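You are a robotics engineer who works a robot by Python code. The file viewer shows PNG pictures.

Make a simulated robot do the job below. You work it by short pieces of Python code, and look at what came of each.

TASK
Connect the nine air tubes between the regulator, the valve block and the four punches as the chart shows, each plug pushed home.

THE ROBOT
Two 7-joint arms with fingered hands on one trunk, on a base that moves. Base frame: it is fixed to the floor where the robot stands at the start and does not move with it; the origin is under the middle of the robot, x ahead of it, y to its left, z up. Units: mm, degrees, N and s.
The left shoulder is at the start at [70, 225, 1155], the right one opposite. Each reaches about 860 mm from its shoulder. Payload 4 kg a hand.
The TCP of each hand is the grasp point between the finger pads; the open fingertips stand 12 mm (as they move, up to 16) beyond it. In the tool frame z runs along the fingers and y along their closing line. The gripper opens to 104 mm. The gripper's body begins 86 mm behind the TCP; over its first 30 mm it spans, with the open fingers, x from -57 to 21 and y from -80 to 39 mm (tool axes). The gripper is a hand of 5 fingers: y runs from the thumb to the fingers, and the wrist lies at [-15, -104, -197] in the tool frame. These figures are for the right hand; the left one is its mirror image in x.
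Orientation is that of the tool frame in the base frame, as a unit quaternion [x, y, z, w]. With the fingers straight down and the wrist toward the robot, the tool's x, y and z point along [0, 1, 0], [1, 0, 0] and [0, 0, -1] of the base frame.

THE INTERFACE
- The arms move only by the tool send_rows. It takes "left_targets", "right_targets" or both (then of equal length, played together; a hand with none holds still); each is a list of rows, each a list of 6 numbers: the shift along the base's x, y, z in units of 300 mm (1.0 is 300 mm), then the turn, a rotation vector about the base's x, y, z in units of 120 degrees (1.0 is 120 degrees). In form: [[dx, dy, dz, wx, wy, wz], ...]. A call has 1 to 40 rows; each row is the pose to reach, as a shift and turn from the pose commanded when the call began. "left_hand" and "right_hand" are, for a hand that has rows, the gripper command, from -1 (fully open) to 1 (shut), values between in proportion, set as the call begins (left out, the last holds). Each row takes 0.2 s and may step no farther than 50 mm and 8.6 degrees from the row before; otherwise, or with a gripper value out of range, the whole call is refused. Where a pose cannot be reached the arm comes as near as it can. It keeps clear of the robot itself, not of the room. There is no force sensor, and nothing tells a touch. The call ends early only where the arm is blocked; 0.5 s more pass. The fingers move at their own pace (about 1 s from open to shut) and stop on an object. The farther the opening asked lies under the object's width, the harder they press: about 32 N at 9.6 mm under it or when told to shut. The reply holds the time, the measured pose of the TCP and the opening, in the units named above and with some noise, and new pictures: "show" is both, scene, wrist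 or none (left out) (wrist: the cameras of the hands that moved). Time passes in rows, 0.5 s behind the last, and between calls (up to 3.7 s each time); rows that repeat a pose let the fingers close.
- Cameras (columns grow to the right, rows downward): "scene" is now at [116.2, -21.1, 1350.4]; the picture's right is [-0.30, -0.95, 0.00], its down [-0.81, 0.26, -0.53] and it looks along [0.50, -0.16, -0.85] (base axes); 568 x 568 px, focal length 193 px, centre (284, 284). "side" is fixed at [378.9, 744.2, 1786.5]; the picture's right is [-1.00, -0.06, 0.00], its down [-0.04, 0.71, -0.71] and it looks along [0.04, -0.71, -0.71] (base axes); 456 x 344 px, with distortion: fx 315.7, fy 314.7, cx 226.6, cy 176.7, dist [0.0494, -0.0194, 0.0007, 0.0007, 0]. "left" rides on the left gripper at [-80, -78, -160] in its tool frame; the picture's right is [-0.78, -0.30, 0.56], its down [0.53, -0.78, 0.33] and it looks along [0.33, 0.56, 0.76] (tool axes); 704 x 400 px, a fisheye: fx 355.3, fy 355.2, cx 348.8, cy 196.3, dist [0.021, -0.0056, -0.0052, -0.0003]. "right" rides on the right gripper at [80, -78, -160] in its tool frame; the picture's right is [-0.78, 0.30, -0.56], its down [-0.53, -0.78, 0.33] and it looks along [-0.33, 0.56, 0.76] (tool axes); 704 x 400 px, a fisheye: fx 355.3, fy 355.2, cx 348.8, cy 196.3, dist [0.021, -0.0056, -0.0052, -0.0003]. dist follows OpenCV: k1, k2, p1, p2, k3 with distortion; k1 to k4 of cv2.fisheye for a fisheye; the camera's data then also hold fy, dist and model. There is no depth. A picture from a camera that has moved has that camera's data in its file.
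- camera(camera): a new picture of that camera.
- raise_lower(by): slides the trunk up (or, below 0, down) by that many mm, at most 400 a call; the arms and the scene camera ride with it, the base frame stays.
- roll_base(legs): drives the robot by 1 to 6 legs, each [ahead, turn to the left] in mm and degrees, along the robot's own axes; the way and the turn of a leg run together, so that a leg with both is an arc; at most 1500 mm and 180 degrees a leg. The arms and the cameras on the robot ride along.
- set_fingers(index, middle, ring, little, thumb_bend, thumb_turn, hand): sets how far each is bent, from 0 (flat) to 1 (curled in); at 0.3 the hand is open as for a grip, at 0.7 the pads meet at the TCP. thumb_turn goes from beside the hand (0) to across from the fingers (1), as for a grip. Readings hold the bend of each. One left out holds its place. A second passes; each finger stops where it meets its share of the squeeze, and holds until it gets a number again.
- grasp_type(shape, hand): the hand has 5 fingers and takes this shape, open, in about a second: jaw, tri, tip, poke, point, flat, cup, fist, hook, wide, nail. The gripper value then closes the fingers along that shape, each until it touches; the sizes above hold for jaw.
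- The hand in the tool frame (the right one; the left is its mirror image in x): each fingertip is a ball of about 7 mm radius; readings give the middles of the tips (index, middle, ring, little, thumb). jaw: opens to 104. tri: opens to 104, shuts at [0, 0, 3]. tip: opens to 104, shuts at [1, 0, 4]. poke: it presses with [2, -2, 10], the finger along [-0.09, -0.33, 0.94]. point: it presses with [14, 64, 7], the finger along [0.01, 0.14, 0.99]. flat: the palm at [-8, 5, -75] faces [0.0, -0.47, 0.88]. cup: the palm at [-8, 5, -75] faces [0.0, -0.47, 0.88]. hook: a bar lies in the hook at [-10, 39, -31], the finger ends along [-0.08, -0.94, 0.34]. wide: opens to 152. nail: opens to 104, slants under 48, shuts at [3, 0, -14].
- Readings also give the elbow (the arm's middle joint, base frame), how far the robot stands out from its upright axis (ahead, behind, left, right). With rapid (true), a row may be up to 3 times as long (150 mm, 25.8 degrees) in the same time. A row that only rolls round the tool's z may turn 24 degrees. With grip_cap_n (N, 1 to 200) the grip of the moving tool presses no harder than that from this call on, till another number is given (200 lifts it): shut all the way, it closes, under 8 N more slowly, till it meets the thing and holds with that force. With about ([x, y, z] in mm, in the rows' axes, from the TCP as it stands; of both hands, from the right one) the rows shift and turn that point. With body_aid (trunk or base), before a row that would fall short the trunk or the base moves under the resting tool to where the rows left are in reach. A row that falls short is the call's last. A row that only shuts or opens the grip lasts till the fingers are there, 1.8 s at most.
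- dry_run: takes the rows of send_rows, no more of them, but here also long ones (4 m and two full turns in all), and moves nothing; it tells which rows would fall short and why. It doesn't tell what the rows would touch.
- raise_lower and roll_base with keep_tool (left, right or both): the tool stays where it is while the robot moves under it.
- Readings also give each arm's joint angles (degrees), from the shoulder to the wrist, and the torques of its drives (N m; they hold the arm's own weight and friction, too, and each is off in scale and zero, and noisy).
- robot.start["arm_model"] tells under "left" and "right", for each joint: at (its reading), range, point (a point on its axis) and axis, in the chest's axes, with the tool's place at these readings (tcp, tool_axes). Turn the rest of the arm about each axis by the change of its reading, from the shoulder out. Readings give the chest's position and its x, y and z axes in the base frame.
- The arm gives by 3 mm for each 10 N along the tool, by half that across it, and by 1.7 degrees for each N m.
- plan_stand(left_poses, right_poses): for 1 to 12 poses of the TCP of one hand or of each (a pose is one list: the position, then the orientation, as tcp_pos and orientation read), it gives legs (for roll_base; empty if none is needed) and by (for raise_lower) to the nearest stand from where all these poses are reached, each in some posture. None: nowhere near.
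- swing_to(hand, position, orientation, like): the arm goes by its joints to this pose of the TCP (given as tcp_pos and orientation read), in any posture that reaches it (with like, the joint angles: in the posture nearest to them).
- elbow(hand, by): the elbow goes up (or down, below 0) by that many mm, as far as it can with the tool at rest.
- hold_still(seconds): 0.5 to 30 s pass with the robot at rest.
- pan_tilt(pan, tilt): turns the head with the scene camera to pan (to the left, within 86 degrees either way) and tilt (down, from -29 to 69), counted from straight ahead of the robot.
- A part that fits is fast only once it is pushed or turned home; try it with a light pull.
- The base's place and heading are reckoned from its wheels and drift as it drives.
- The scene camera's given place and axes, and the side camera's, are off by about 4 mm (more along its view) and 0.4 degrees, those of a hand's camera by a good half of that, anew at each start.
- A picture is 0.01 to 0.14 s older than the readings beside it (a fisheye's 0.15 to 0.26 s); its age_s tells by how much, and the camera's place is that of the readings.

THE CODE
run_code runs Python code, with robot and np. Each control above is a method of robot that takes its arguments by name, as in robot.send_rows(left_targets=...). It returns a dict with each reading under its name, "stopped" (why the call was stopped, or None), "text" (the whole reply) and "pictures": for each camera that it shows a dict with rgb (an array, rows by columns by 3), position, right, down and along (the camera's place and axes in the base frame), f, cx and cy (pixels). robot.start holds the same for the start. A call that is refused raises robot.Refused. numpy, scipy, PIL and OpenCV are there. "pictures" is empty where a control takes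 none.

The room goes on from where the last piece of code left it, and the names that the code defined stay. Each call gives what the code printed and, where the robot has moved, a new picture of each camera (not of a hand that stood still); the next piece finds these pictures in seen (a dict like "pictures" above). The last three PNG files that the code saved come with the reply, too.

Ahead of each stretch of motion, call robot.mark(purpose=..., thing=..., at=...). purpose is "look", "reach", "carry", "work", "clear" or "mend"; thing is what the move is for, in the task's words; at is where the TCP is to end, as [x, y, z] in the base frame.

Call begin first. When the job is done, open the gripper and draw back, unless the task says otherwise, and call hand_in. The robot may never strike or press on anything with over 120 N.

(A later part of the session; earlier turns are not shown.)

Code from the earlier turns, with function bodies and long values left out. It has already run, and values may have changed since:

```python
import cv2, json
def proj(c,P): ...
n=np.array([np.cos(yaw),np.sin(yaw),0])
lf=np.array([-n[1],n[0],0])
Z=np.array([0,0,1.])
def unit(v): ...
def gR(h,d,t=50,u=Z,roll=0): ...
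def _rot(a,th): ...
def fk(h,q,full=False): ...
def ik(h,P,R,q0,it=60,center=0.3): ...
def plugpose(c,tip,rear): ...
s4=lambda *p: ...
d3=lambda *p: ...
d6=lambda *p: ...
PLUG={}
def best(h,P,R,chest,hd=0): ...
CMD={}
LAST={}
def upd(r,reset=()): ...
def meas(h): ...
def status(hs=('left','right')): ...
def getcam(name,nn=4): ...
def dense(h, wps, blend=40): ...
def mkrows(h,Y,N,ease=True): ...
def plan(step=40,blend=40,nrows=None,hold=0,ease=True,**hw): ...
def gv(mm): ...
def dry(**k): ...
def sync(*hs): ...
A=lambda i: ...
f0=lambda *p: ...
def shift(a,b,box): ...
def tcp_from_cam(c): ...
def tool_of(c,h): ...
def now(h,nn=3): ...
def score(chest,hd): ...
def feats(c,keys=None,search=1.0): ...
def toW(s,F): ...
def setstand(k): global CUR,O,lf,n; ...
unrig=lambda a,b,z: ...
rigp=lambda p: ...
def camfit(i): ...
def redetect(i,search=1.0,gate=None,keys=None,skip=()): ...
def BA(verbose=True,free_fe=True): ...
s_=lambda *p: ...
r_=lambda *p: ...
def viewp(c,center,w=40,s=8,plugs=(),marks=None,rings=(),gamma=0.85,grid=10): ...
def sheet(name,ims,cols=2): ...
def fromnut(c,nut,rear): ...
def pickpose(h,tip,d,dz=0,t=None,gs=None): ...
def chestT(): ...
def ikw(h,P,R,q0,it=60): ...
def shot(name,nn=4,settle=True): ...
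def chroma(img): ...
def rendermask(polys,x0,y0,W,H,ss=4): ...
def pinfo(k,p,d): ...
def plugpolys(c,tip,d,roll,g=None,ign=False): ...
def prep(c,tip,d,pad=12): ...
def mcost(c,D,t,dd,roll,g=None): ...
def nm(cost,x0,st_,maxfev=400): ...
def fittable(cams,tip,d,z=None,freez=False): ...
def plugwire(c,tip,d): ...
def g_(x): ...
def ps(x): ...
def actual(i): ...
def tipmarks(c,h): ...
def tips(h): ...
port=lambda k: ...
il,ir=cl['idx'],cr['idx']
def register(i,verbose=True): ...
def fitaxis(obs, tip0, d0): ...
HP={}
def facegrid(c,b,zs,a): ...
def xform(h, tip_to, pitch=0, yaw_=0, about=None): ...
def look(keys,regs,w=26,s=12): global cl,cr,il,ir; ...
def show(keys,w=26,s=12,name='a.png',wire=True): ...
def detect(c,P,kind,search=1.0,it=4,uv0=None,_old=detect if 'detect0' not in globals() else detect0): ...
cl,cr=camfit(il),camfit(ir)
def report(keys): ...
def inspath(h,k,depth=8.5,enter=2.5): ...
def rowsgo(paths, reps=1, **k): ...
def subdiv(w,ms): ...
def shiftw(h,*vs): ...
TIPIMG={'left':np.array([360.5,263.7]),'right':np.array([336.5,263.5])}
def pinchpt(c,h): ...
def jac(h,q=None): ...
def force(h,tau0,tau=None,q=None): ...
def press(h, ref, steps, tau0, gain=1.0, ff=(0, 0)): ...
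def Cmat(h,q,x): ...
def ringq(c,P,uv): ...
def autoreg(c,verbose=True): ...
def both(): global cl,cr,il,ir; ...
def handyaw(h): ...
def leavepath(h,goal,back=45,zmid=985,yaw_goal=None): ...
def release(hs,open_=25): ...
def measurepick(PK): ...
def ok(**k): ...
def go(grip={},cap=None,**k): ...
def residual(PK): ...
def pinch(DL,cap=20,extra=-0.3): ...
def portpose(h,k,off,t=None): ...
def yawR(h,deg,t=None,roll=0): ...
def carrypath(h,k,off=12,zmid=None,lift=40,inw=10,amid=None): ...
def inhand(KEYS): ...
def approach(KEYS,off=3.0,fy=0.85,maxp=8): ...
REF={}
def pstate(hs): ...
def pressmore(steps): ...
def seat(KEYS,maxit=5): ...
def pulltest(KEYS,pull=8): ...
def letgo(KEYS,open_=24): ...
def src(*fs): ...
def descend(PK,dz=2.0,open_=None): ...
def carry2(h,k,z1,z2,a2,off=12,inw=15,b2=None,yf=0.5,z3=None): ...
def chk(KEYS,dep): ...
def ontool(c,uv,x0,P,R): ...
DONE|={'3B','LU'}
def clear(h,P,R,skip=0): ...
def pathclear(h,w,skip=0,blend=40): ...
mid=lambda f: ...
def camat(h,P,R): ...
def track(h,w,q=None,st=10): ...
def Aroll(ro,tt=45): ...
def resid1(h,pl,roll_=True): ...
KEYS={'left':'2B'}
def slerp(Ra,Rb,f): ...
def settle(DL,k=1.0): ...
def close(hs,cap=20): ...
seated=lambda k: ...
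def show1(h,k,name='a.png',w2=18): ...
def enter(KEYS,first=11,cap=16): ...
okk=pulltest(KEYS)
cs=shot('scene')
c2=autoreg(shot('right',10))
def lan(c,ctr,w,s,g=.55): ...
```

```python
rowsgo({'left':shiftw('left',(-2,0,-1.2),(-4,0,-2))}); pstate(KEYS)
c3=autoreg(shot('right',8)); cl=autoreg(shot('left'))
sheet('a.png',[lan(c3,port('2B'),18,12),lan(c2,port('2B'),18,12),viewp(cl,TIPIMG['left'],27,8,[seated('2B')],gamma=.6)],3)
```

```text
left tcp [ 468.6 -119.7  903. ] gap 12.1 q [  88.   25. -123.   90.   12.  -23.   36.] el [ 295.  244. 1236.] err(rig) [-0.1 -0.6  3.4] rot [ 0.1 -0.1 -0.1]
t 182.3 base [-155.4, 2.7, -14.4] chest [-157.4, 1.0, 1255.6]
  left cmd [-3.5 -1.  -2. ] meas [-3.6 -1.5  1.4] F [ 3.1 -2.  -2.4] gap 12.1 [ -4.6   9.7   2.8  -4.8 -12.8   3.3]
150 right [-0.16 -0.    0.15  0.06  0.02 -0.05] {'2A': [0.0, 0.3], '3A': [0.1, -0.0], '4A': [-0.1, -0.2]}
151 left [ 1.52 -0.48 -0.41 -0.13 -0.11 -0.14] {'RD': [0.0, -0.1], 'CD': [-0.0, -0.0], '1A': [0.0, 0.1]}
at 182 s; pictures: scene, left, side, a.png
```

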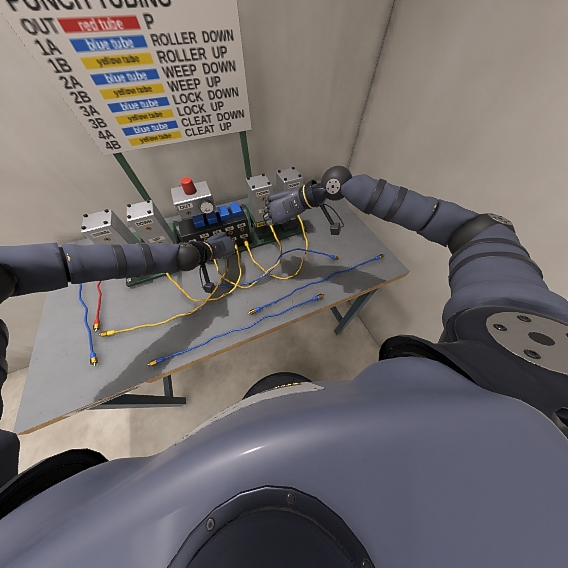

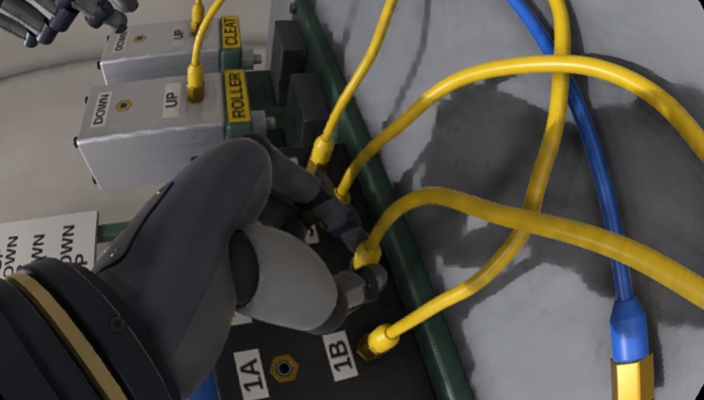

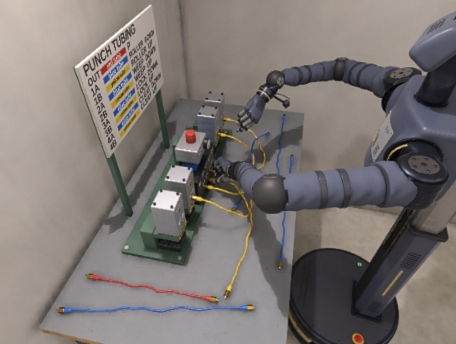

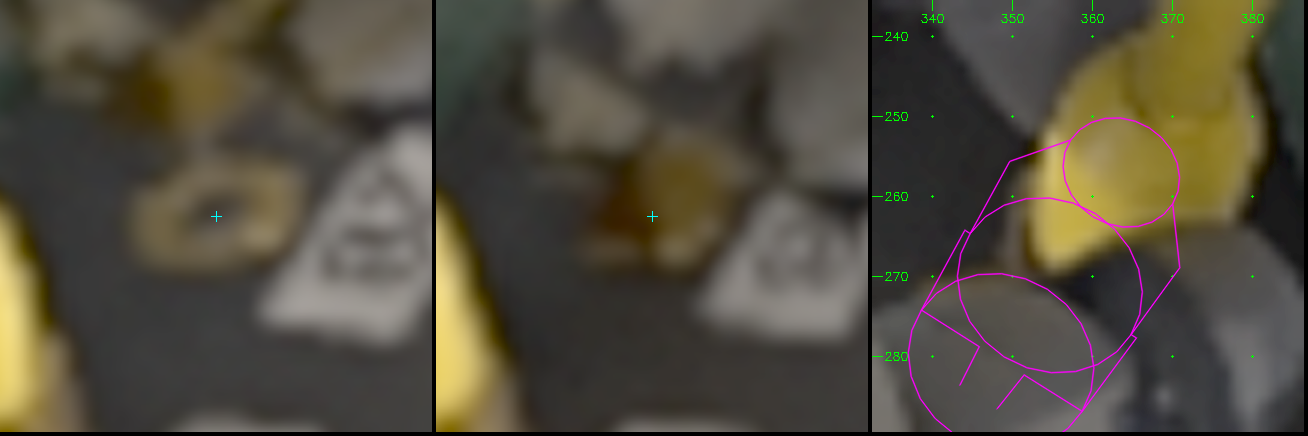

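```python
DONE.discard('2B'); both()
HP['left']=fitaxis([(cl,45,(372,243.7),1),(cl,24.7,(363.7,259),1.2),(cr,8.5,(288.3,150.5),.6),(cr,45,(281,125),3)],port('2B')-4*n,n); report(KEYS); show1('left','2B')
P,R=actual(il); ft=np.array(LAST['left_fingertips']); t,d=HP['left']
for f in ft[[0,4]]: x=P+R@f-t; print(f,'s',round(-x@d,1),'y',round(x@R[:,1],1),'up',round(-x@np.cross(d,R[:,1]),1))
print(LAST['left_bend'],LAST['left_fingertips'])
```

```text
152 left [ 1.47 -0.42 -0.36 -0.14 -0.12 -0.14] {'RD': [0.0, -0.1], 'CD': [0.0, -0.0], '1A': [0.0, 0.0]}
153 right [-0.13 -0.    0.22  0.05  0.04 -0.02] {'2A': [-0.0, 0.2], '3A': [0.0, -0.0], '4A': [0.0, -0.2]}
res [ 0.2 -0.2 -0.6  0.5 -0.4 -0.1  0.2 -0.2]
left 2B tip-port [-6.2 -0.5 -1.9] yaw 0.3 pitch -1.4 pinch-axis [-24.2  -0.6  -1.5]
[-4.6  9.7  2.8] s 27.4 y 6.8 up -1.6
[ -4.8 -12.8   3.3] s 28.8 y -15.7 up -2.1
[0.69, 1.0, 1.0, 1.0, 0.66, 0.99] [[-4.6, 9.7, 2.8], [9.1, -3.3, -58.5], [25.0, -5.3, -64.7], [36.8, -5.7, -70.4], [-4.8, -12.8, 3.3]]
at 182 s; pictures: a.png
```

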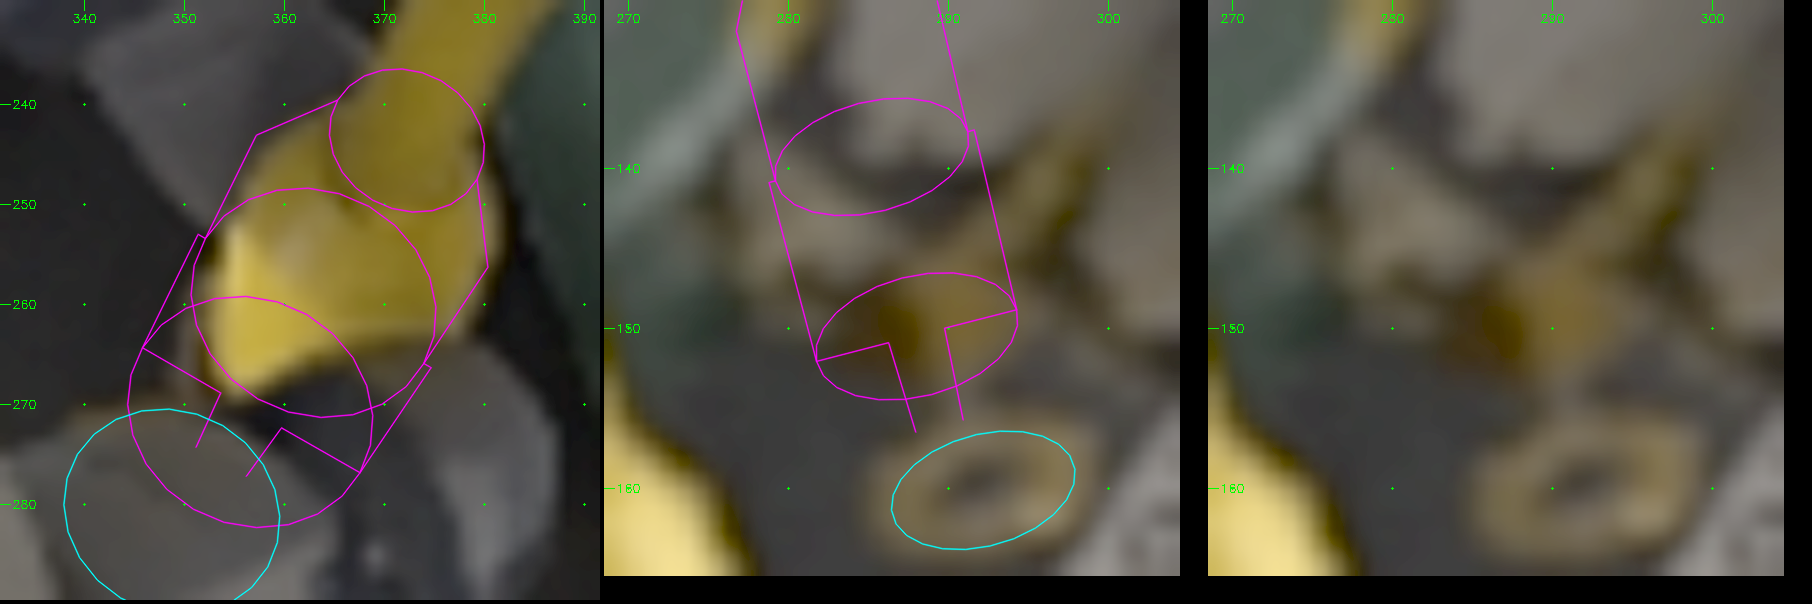

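```python
HP['left']=fitaxis([(cl,45,(372.3,243.7),.8),(cl,24.7,(364.7,259),1),(cl,8.5,(358.5,271),2),(cr,8.5,(288.4,150.4),.5),(cr,0,(290,155.3),.7),(cr,45,(281,125),3)],*HP['left']); report(KEYS)
robot.mark(purpose='work',thing='yellow plug into 2B',at=portpose('left','2B',-8.5)[0].round().tolist())
enter(KEYS,first=7.5,cap=16)
HP['left']=(port('2B')+3.3*n,n); both(); show1('left','2B')
```

```text
res [ 0.4 -0.5 -1.1  1.1 -0.6  0.3 -0.6 -0.6 -0.6  0.5  0.1 -0.2]
left 2B tip-port [-6.1  0.3 -2.2] yaw 1.5 pitch -1.4 pinch-axis [-24.1  -0.1  -1.8]
left s 24.3
left tcp [ 477.8 -122.7  904. ] gap 12.9 q [  88.   24. -124.   87.   13.  -21.   36.] el [ 295.  241. 1237.] err(rig) [-4.2 -3.6  2.8] rot [-0.2  0.2 -0.2]
t 183.9 base [-155.4, 2.7, -14.4] chest [-158.8, 0.7, 1255.8]
  left cmd [ 7.6  1.8 -3.4] meas [ 3.4 -1.8 -0.6] F [ 7.6  1.3 -0.5] gap 12.9 [ -4.6   9.7   2.8  -5.6 -11.3   2.2]
154 left [ 0.19 -0.29  0.73  0.02 -0.17 -0.07] {'RD': [0.0, -0.0], 'CD': [0.0, 0.0], '1A': [-0.0, -0.0]}
155 right [ 0.36  0.21 -0.01  0.05 -0.1   0.01] {'3A': [0.0, -0.0], '4A': [0.0, 0.1]}
at 184 s; pictures: scene, left, side, a.png
```

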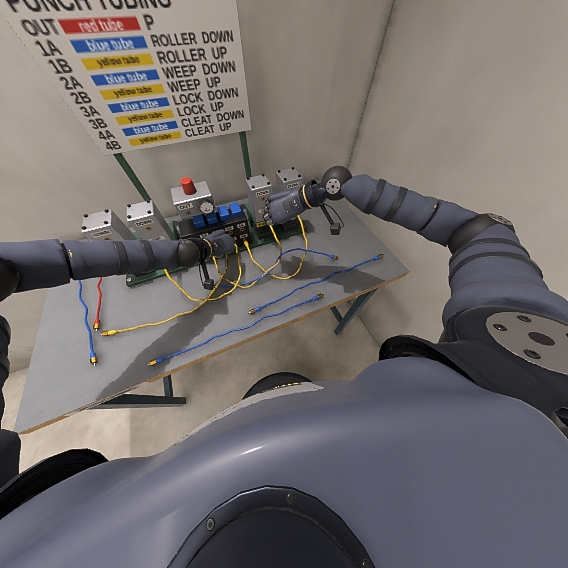

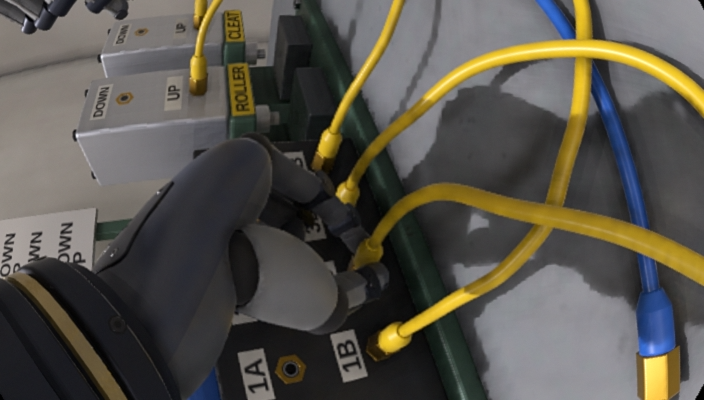

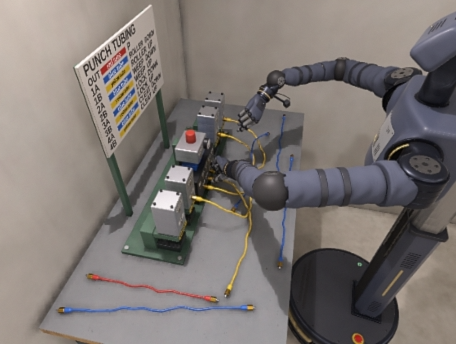

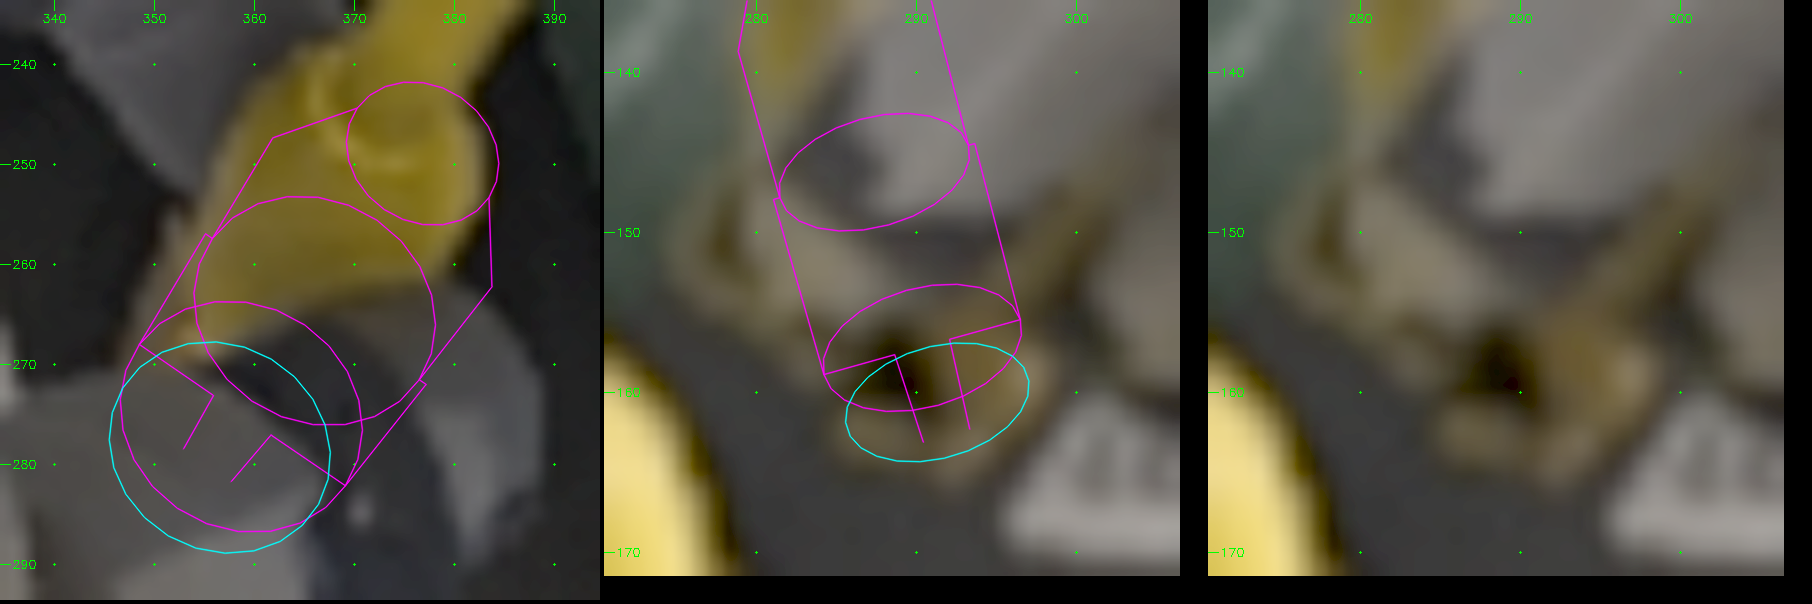

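```python
REF['left']=REF['left']+1.2*lf-1.5*Z
rowsgo({'left':shiftw('left',(0,1.5,-0.5),(1,3,-1))},grip_cap_n=25,left_hand=gv(5)); pstate(KEYS)
pressmore({'left':5}); pressmore({'left':5})
HP['left']=seated('2B'); DONE.add('2B'); both(); show1('left','2B')
```

```text
left tcp [ 477.1 -123.1  904.5] gap 11.7 q [  88.   24. -124.   87.   13.  -20.   36.] el [ 298.  242. 1235.] err(rig) [-5.8 -7.1  4.3] rot [-0.2  0.3 -0.6]
t 184.8 base [-155.3, 2.7, -14.4] chest [-159.2, 0.4, 1255.8]
  left cmd [ 8.6  3.6 -2.9] meas [ 2.8 -3.5  1.4] F [ 9.7  4.6 -1.5] gap 11.7 [ -1.4  10.2   2.3  -4.3 -10.7   2.2]
  left cmd [13.6  7.6 -4. ] meas [4.  0.6 2.2] F [15.1  6.1 -2.4] gap 12.1 [ -2.3   9.8   2.4  -4.3 -10.7   2.2]
  left cmd [18.6  8.3 -5.7] meas [ 7.1  0.8 -0.8] F [16.4  7.1 -2.1] gap 12.0 [ -2.3   9.8   2.4  -2.6 -10.9   1.9]
156 left [-0.66  0.18 -0.09  0.03  0.01 -0.15] {'RD': [0.1, 0.0], 'CD': [-0.1, -0.0], '1A': [-0.1, 0.0]}
157 right [ 0.06  0.38 -0.01  0.1  -0.02  0.  ] {'3A': [0.0, 0.0], '4A': [-0.0, 0.0]}
at 187 s; pictures: scene, left, side, a.png
```

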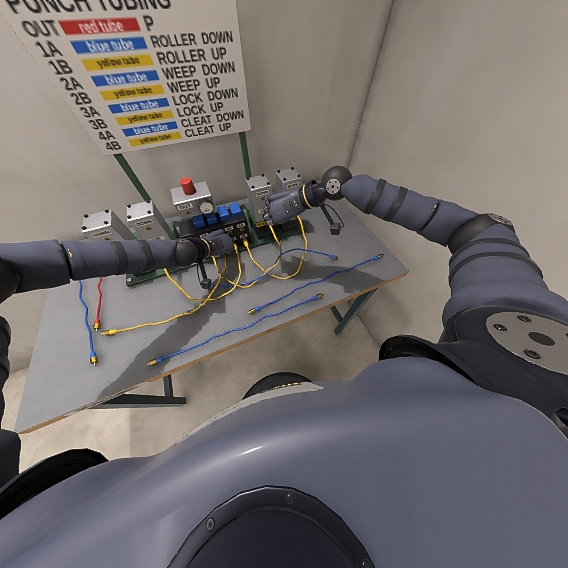

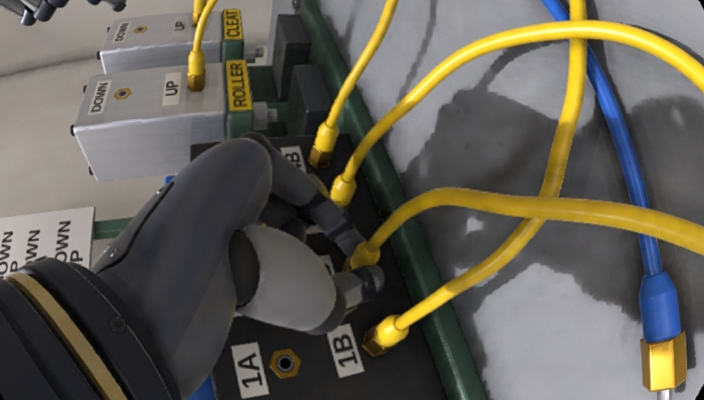

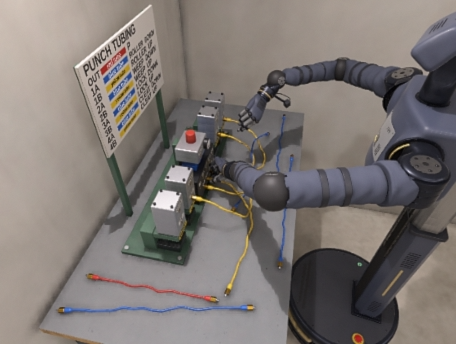

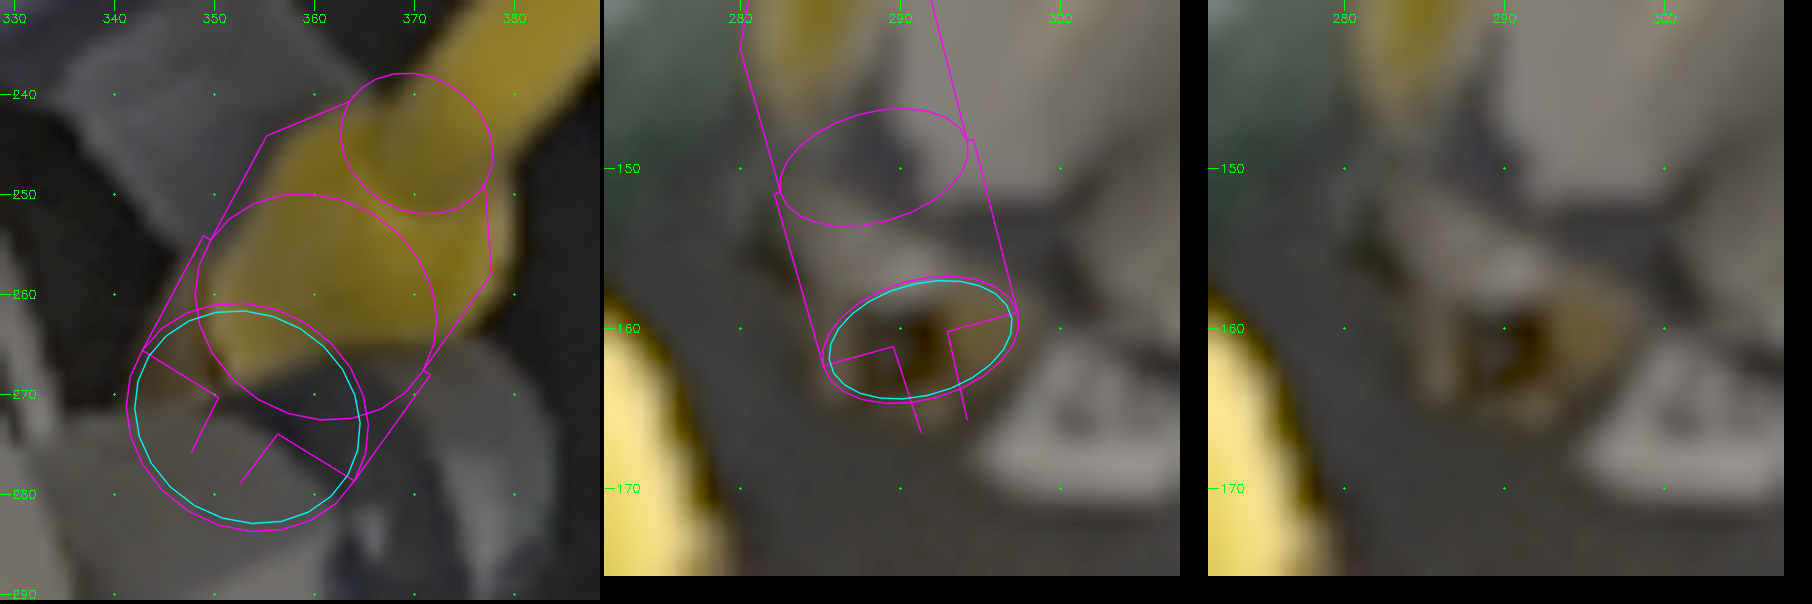

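```python
rowsgo({'left':shiftw('left',(2,0,0),(4,0,-0.3))}); pstate(KEYS)
c3=autoreg(shot('right',8)); cl=autoreg(shot('left'))
sheet('a.png',[lan(c3,port('2B'),18,12),lan(camfit(157),port('2B'),18,12),lan(camfit(145),port('2B'),18,12),viewp(cl,TIPIMG['left'],27,8,[seated('2B')],gamma=.6)],4)
```

```text
left tcp [ 483.8 -120.2  901.2] gap 12.1 q [  88.   24. -124.   85.   14.  -18.   35.] el [ 297.  238. 1237.] err(rig) [-13.7  -8.    4.1] rot [-0.3  0.8 -1. ]
t 187.4 base [-155.4, 2.7, -14.4] chest [-159.2, 1.1, 1254.9]
  left cmd [22.6  8.3 -6. ] meas [ 9.   0.4 -1.9] F [21.8  6.5 -3.2] gap 12.1 [ -0.4  10.    2.1  -2.6 -10.9   1.9]
158 right [ 0.1  -0.08 -0.09 -0.04 -0.02  0.01] {'3A': [-0.0, -0.2], '4A': [0.0, 0.2]}
159 left [ 0.18 -0.17  0.18 -0.02 -0.1  -0.11] {'RD': [0.0, 0.0], 'CD': [0.0, -0.0], '1A': [-0.0, 0.0]}
at 187 s; pictures: scene, side, a.png
```

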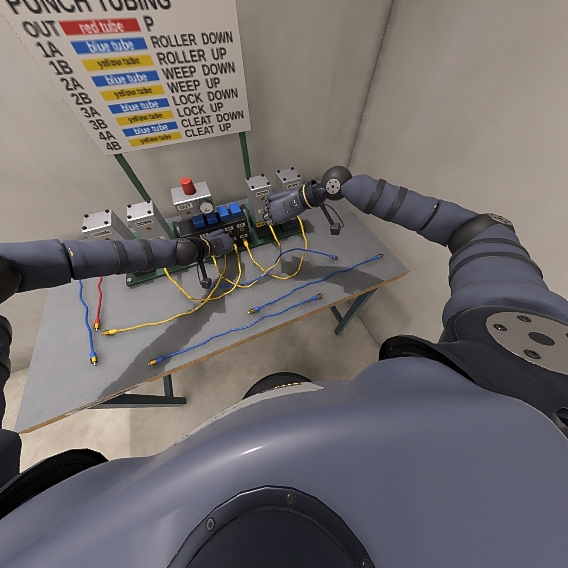

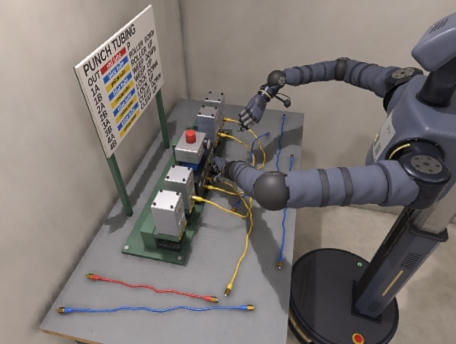

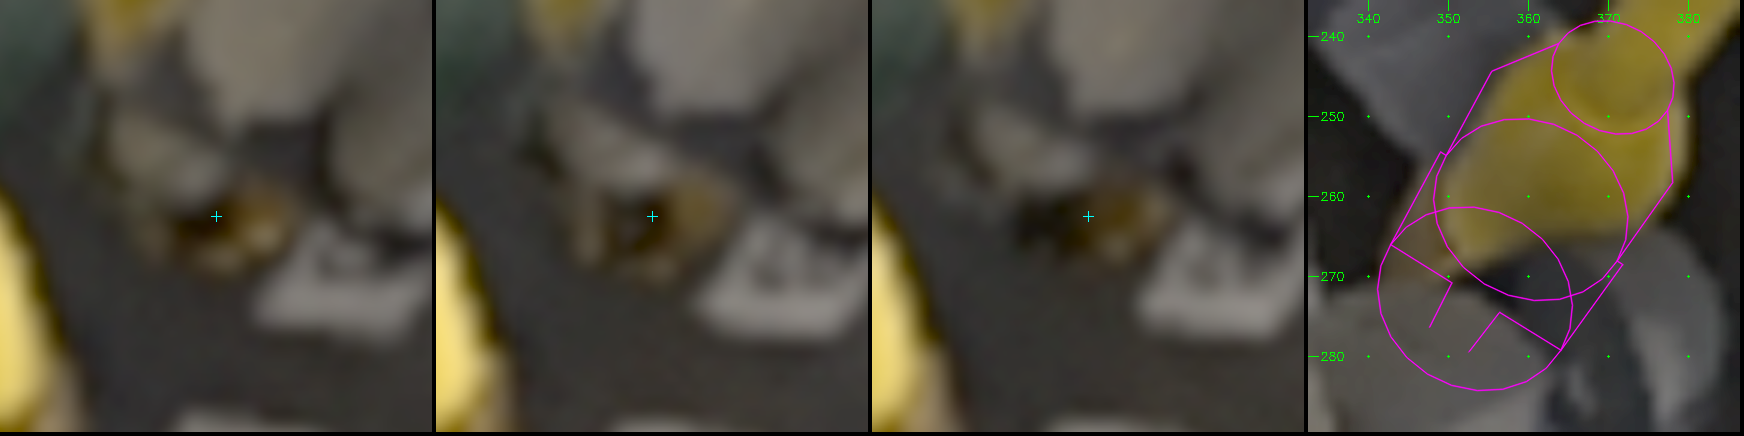

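```python
rowsgo({'left':shiftw('left',(2,0.4,0),(4,0.8,0))}); pstate(KEYS)
c4=autoreg(shot('right',8)); cl=autoreg(shot('left'))
sheet('a.png',[lan(c4,port('2B'),18,12),lan(c3,port('2B'),18,12),lan(c4,port('3B'),18,12),viewp(cl,TIPIMG['left'],27,8,[seated('2B')],gamma=.6)],4)
```

```text
left tcp [ 483.7 -121.4  904.1] gap 13.2 q [  88.   23. -124.   84.   14.  -17.   35.] el [ 295.  236. 1237.] err(rig) [-17.6 -10.    7. ] rot [-0.3  0.8 -1.1]
t 188.1 base [-155.4, 2.7, -14.4] chest [-161.9, 1.3, 1255.1]
  left cmd [26.6  9.1 -6. ] meas [ 9.1 -0.8  1. ] F [29.3  3.3 -4.8] gap 13.2 [ -1.7   9.3   1.9  -3.6 -11.3   2.2]
160 right [ 0.26 -0.37  0.03 -0.1  -0.06 -0.  ] {'3A': [-0.0, -0.0], '4A': [0.0, 0.0]}
161 left [ 0.44 -0.53  0.31 -0.02 -0.18 -0.13] {'RD': [0.0, -0.1], 'CD': [0.0, 0.1], '1A': [-0.0, 0.0]}
at 188 s; pictures: scene, side, a.png
```

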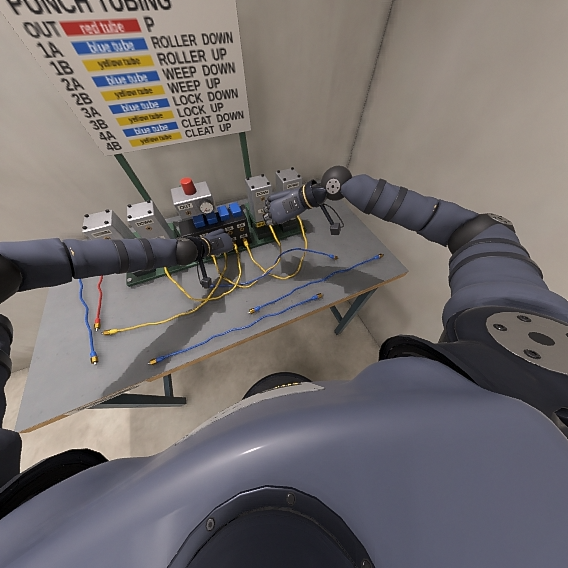

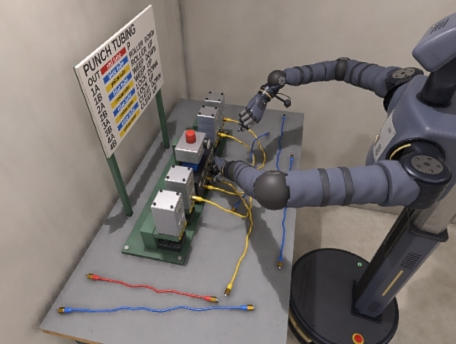

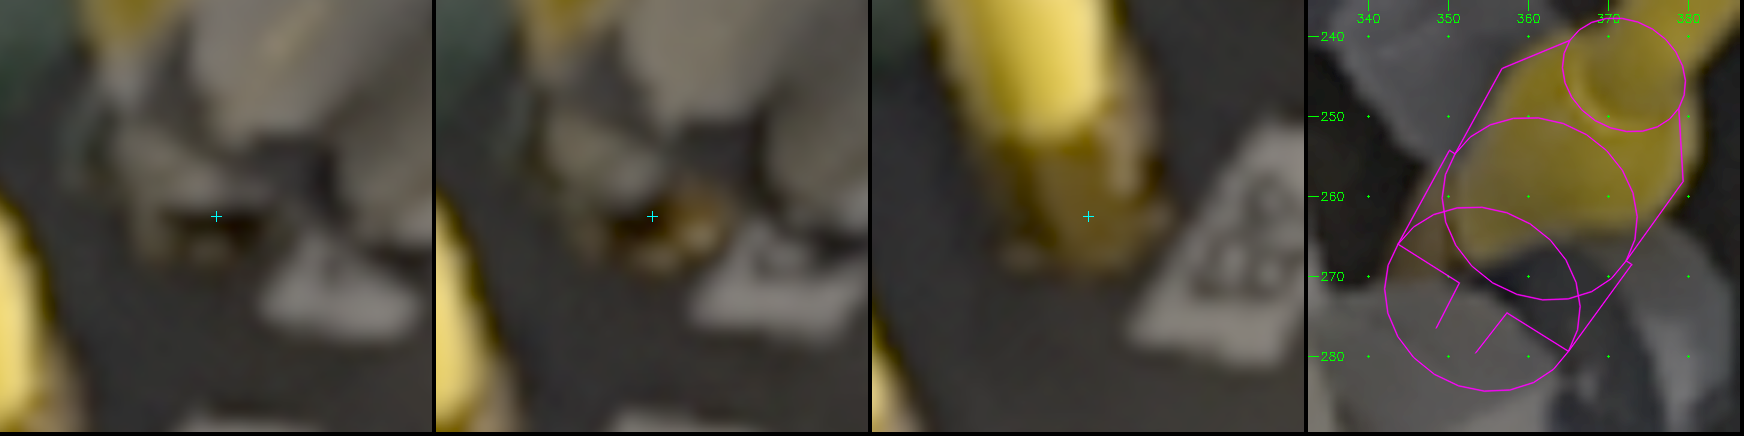

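```python
R=CMD['left'][1]; b=REF['left']+0.3*lf-3.4*Z
rowsgo({'left':subdiv([CMD['left'],(b+8*n,R),(b+1*n-0.7*lf,R)],(3,2))[1:]}); pstate(KEYS)
c5=autoreg(shot('right',8))
rowsgo({'left':[(b-2*n-1.2*lf,R)]}); pstate(KEYS)
c6=autoreg(shot('right',8)); cl=autoreg(shot('left'))
sheet('a.png',[lan(c5,port('2B'),18,12),lan(c6,port('2B'),18,12),lan(c6,port('3B'),18,12),viewp(cl,TIPIMG['left'],27,8,[seated('2B')],gamma=.6)],4)
```

```text
left tcp [ 480.6 -120.2  903.2] gap 12.1 q [  88.   24. -123.   87.   13.  -22.   35.] el [ 293.  240. 1230.] err(rig) [4.8 0.3 3.5] rot [-0.1 -0.2  0.2]
t 189.5 base [-155.1, 2.7, -14.4] chest [-154.1, 2.1, 1254.5]
  left cmd [ 1.  -0.4 -3.4] meas [ 5.8 -0.1  0.1] F [-7.1  4.1  4.8] gap 12.1 [ -0.9  10.1   2.2  -2.3 -10.7   2.2]
162 right [ 0.36 -0.37  0.06 -0.08 -0.11 -0.02] {'3A': [0.1, 0.0], '4A': [-0.0, -0.1]}
left tcp [ 479.8 -120.3  902.9] gap 11.4 q [  88.   24. -123.   88.   11.  -22.   37.] el [ 293.  240. 1234.] err(rig) [7.  0.5 3.2] rot [-0.1 -0.3  0.3]
t 190.2 base [-155.3, 2.7, -14.4] chest [-155.3, 1.6, 1256.5]
  left cmd [-2.  -0.9 -3.4] meas [ 5.  -0.4 -0.2] F [-6.3  0.1  0.4] gap 11.4 [ -0.5  10.5   3.2  -0.2 -11.1   2.2]
163 right [ 0.62 -0.25  0.05 -0.07 -0.16  0.01] {'3A': [-0.0, -0.1], '4A': [0.1, 0.0]}
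164 left [-0.63  0.21  0.01  0.02  0.02 -0.09] {'RD': [0.1, 0.1], 'CD': [-0.0, -0.1], '1A': [-0.1, 0.0]}
at 190 s; pictures: scene, right, left, side, a.png
```

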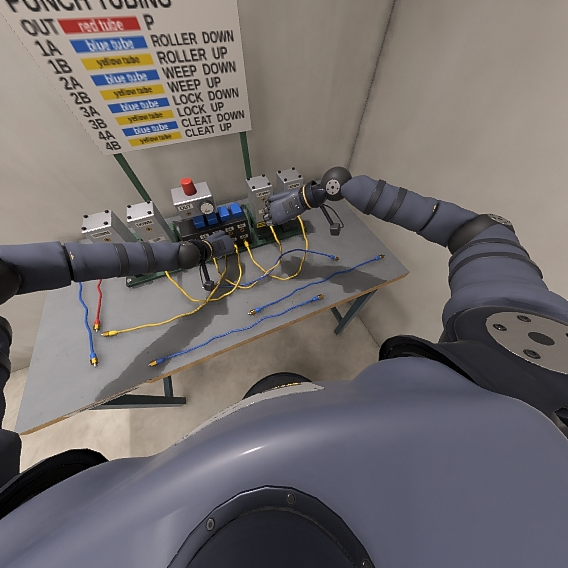

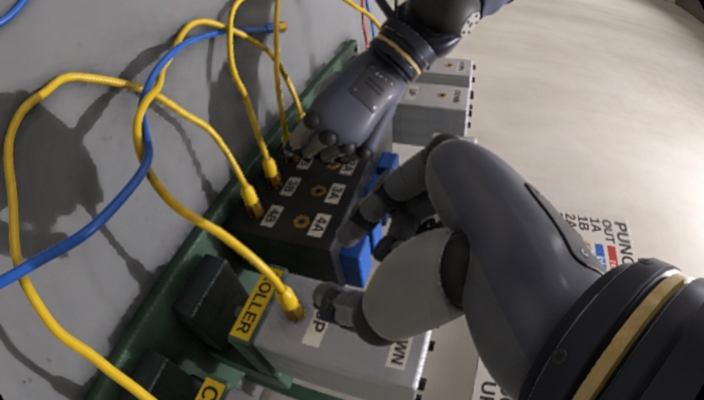

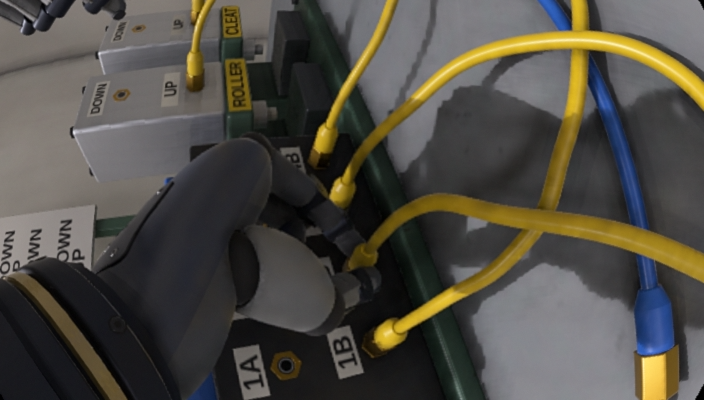

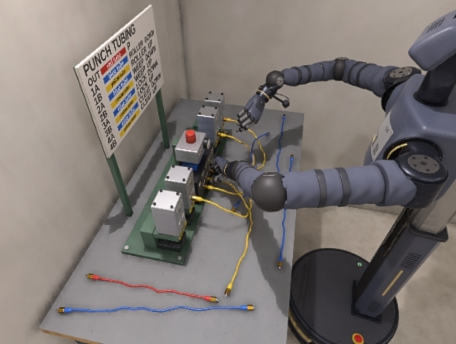

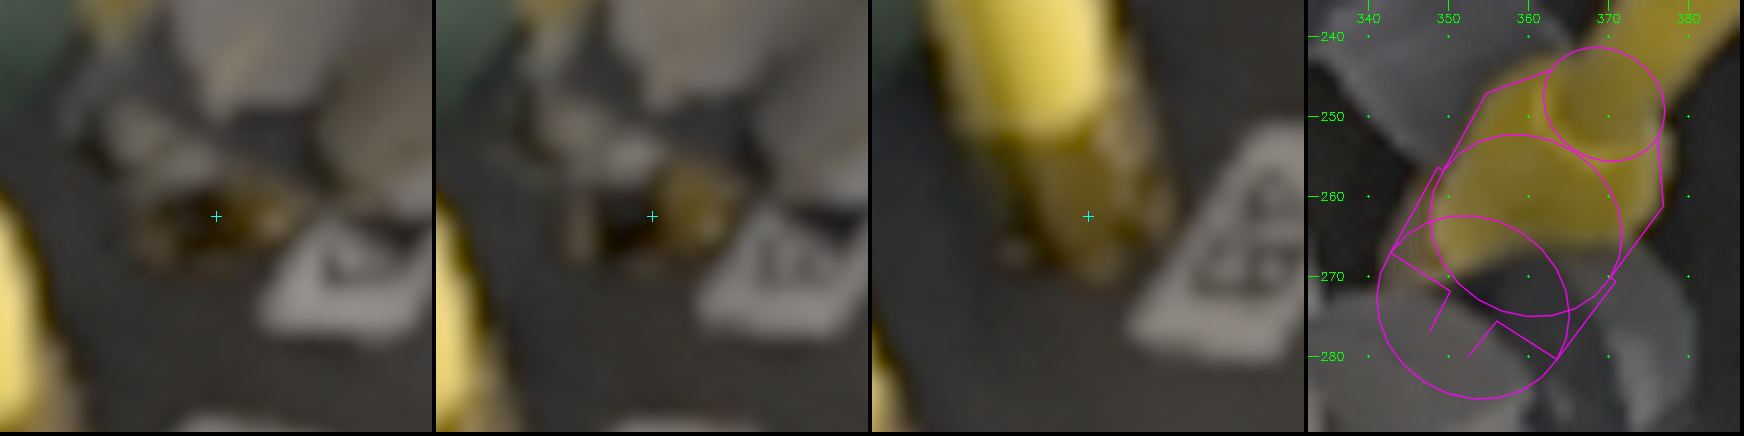

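```python
rowsgo({'left':[(b-4.5*n-1.6*lf,R),(b-7*n-2*lf,R)]}); pstate(KEYS)
c7=autoreg(shot('right',8)); cl=autoreg(shot('left'))
sheet('a.png',[lan(c7,port('2B'),18,12),lan(c6,port('2B'),18,12),lan(c7,port('3B'),18,12),viewp(cl,TIPIMG['left'],27,8,[seated('2B')],gamma=.6)],4)
```

```text
left tcp [ 476.7 -120.5  903. ] gap 11.2 q [  88.   24. -123.   89.   11.  -23.   37.] el [ 296.  242. 1234.] err(rig) [9.  0.7 3.3] rot [ 0.1 -0.5  0.4]
t 191.1 base [-155.3, 2.7, -14.4] chest [-154.8, 1.7, 1256.5]
  left cmd [-7.  -1.7 -3.4] meas [ 2.  -1.  -0.1] F [-11.2   0.1   2.3] gap 11.2 [ -1.7  11.6   2.1  -1.7 -10.    2.5]
165 right [-0.08 -0.14 -0.01 -0.03  0.02 -0.01] {'3A': [0.0, 0.0], '4A': [-0.0, -0.0]}
166 left [ 0.51  0.39 -0.59 -0.02 -0.04 -0.08] {'RD': [0.1, 0.0], 'CD': [-0.0, -0.1], '1A': [0.0, 0.1]}
at 191 s; pictures: scene, left, side, a.png
```

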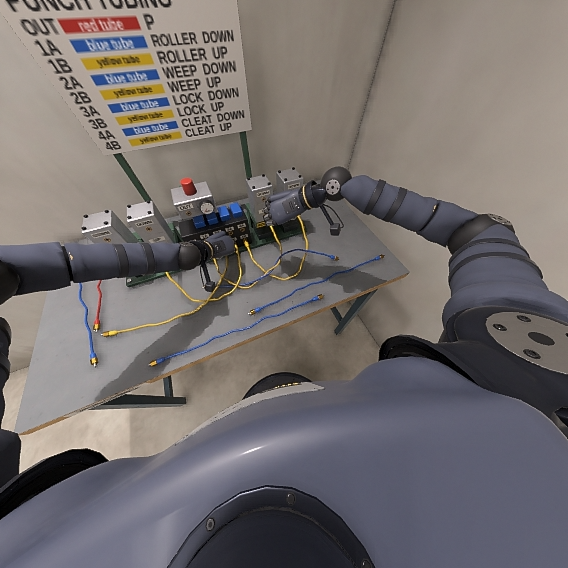

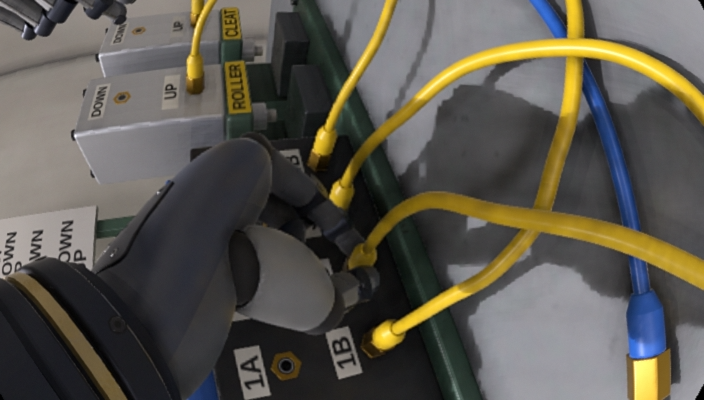

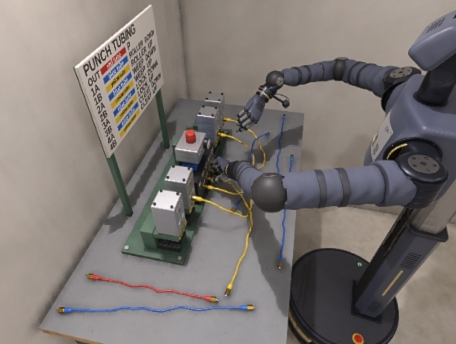

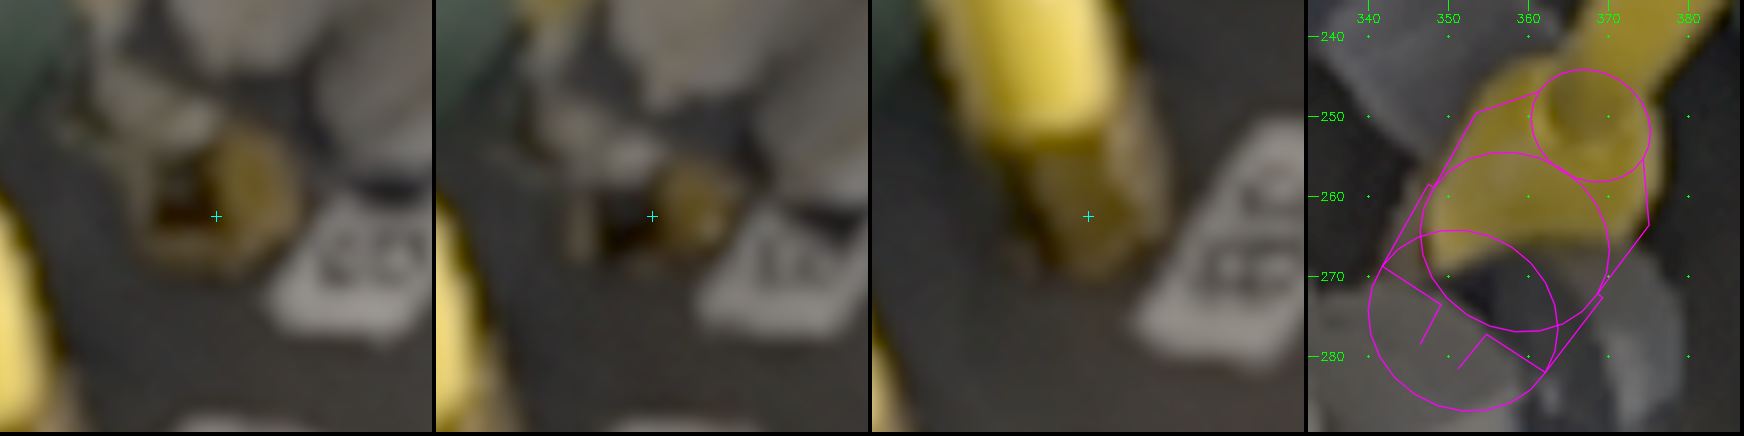

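```python
rowsgo({'left':subdiv([CMD['left'],(b+4*n,R),(b+15*n+4.5*lf-1*Z,R),(b+23*n+8*lf-2.6*Z,R)],(2,3,3))[1:]}); pstate(KEYS)
c8=autoreg(shot('right',8)); cl=autoreg(shot('left'))
sheet('a.png',[lan(c8,port('2B'),18,12),lan(c4,port('2B'),18,12),lan(c8,port('3B'),18,12),viewp(cl,TIPIMG['left'],27,8,[seated('2B')],gamma=.6)],4)
cs=shot('scene'); sheet('b.png',[viewp(cs,(112,331),22,14,[PLUG['yA']],gamma=.8)])
```

```text
left tcp [ 483.1 -121.7  903.5] gap 11.9 q [  88.   24. -124.   85.   13.  -17.   36.] el [ 297.  236. 1235.] err(rig) [-14.5  -9.5   6.4] rot [-0.3  0.7 -1.2]
t 193.1 base [-155.5, 2.7, -14.4] chest [-162.1, 1.3, 1257.1]
  left cmd [23.   8.3 -6. ] meas [ 8.5 -1.2  0.4] F [21.   8.4 -2. ] gap 11.9 [ -1.3   9.5   1.8  -3.9 -11.5   1.7]
167 right [ 0.15 -0.16  0.01 -0.04 -0.05 -0.02] {'3A': [0.1, 0.0], '4A': [-0.1, -0.0]}
168 left [-0.02 -0.47  0.17 -0.01 -0.07 -0.14] {'RD': [-0.0, -0.1], 'CD': [0.1, 0.1], '1A': [-0.0, -0.0]}
at 193 s; pictures: scene, right, left, side, a.png, b.png
```

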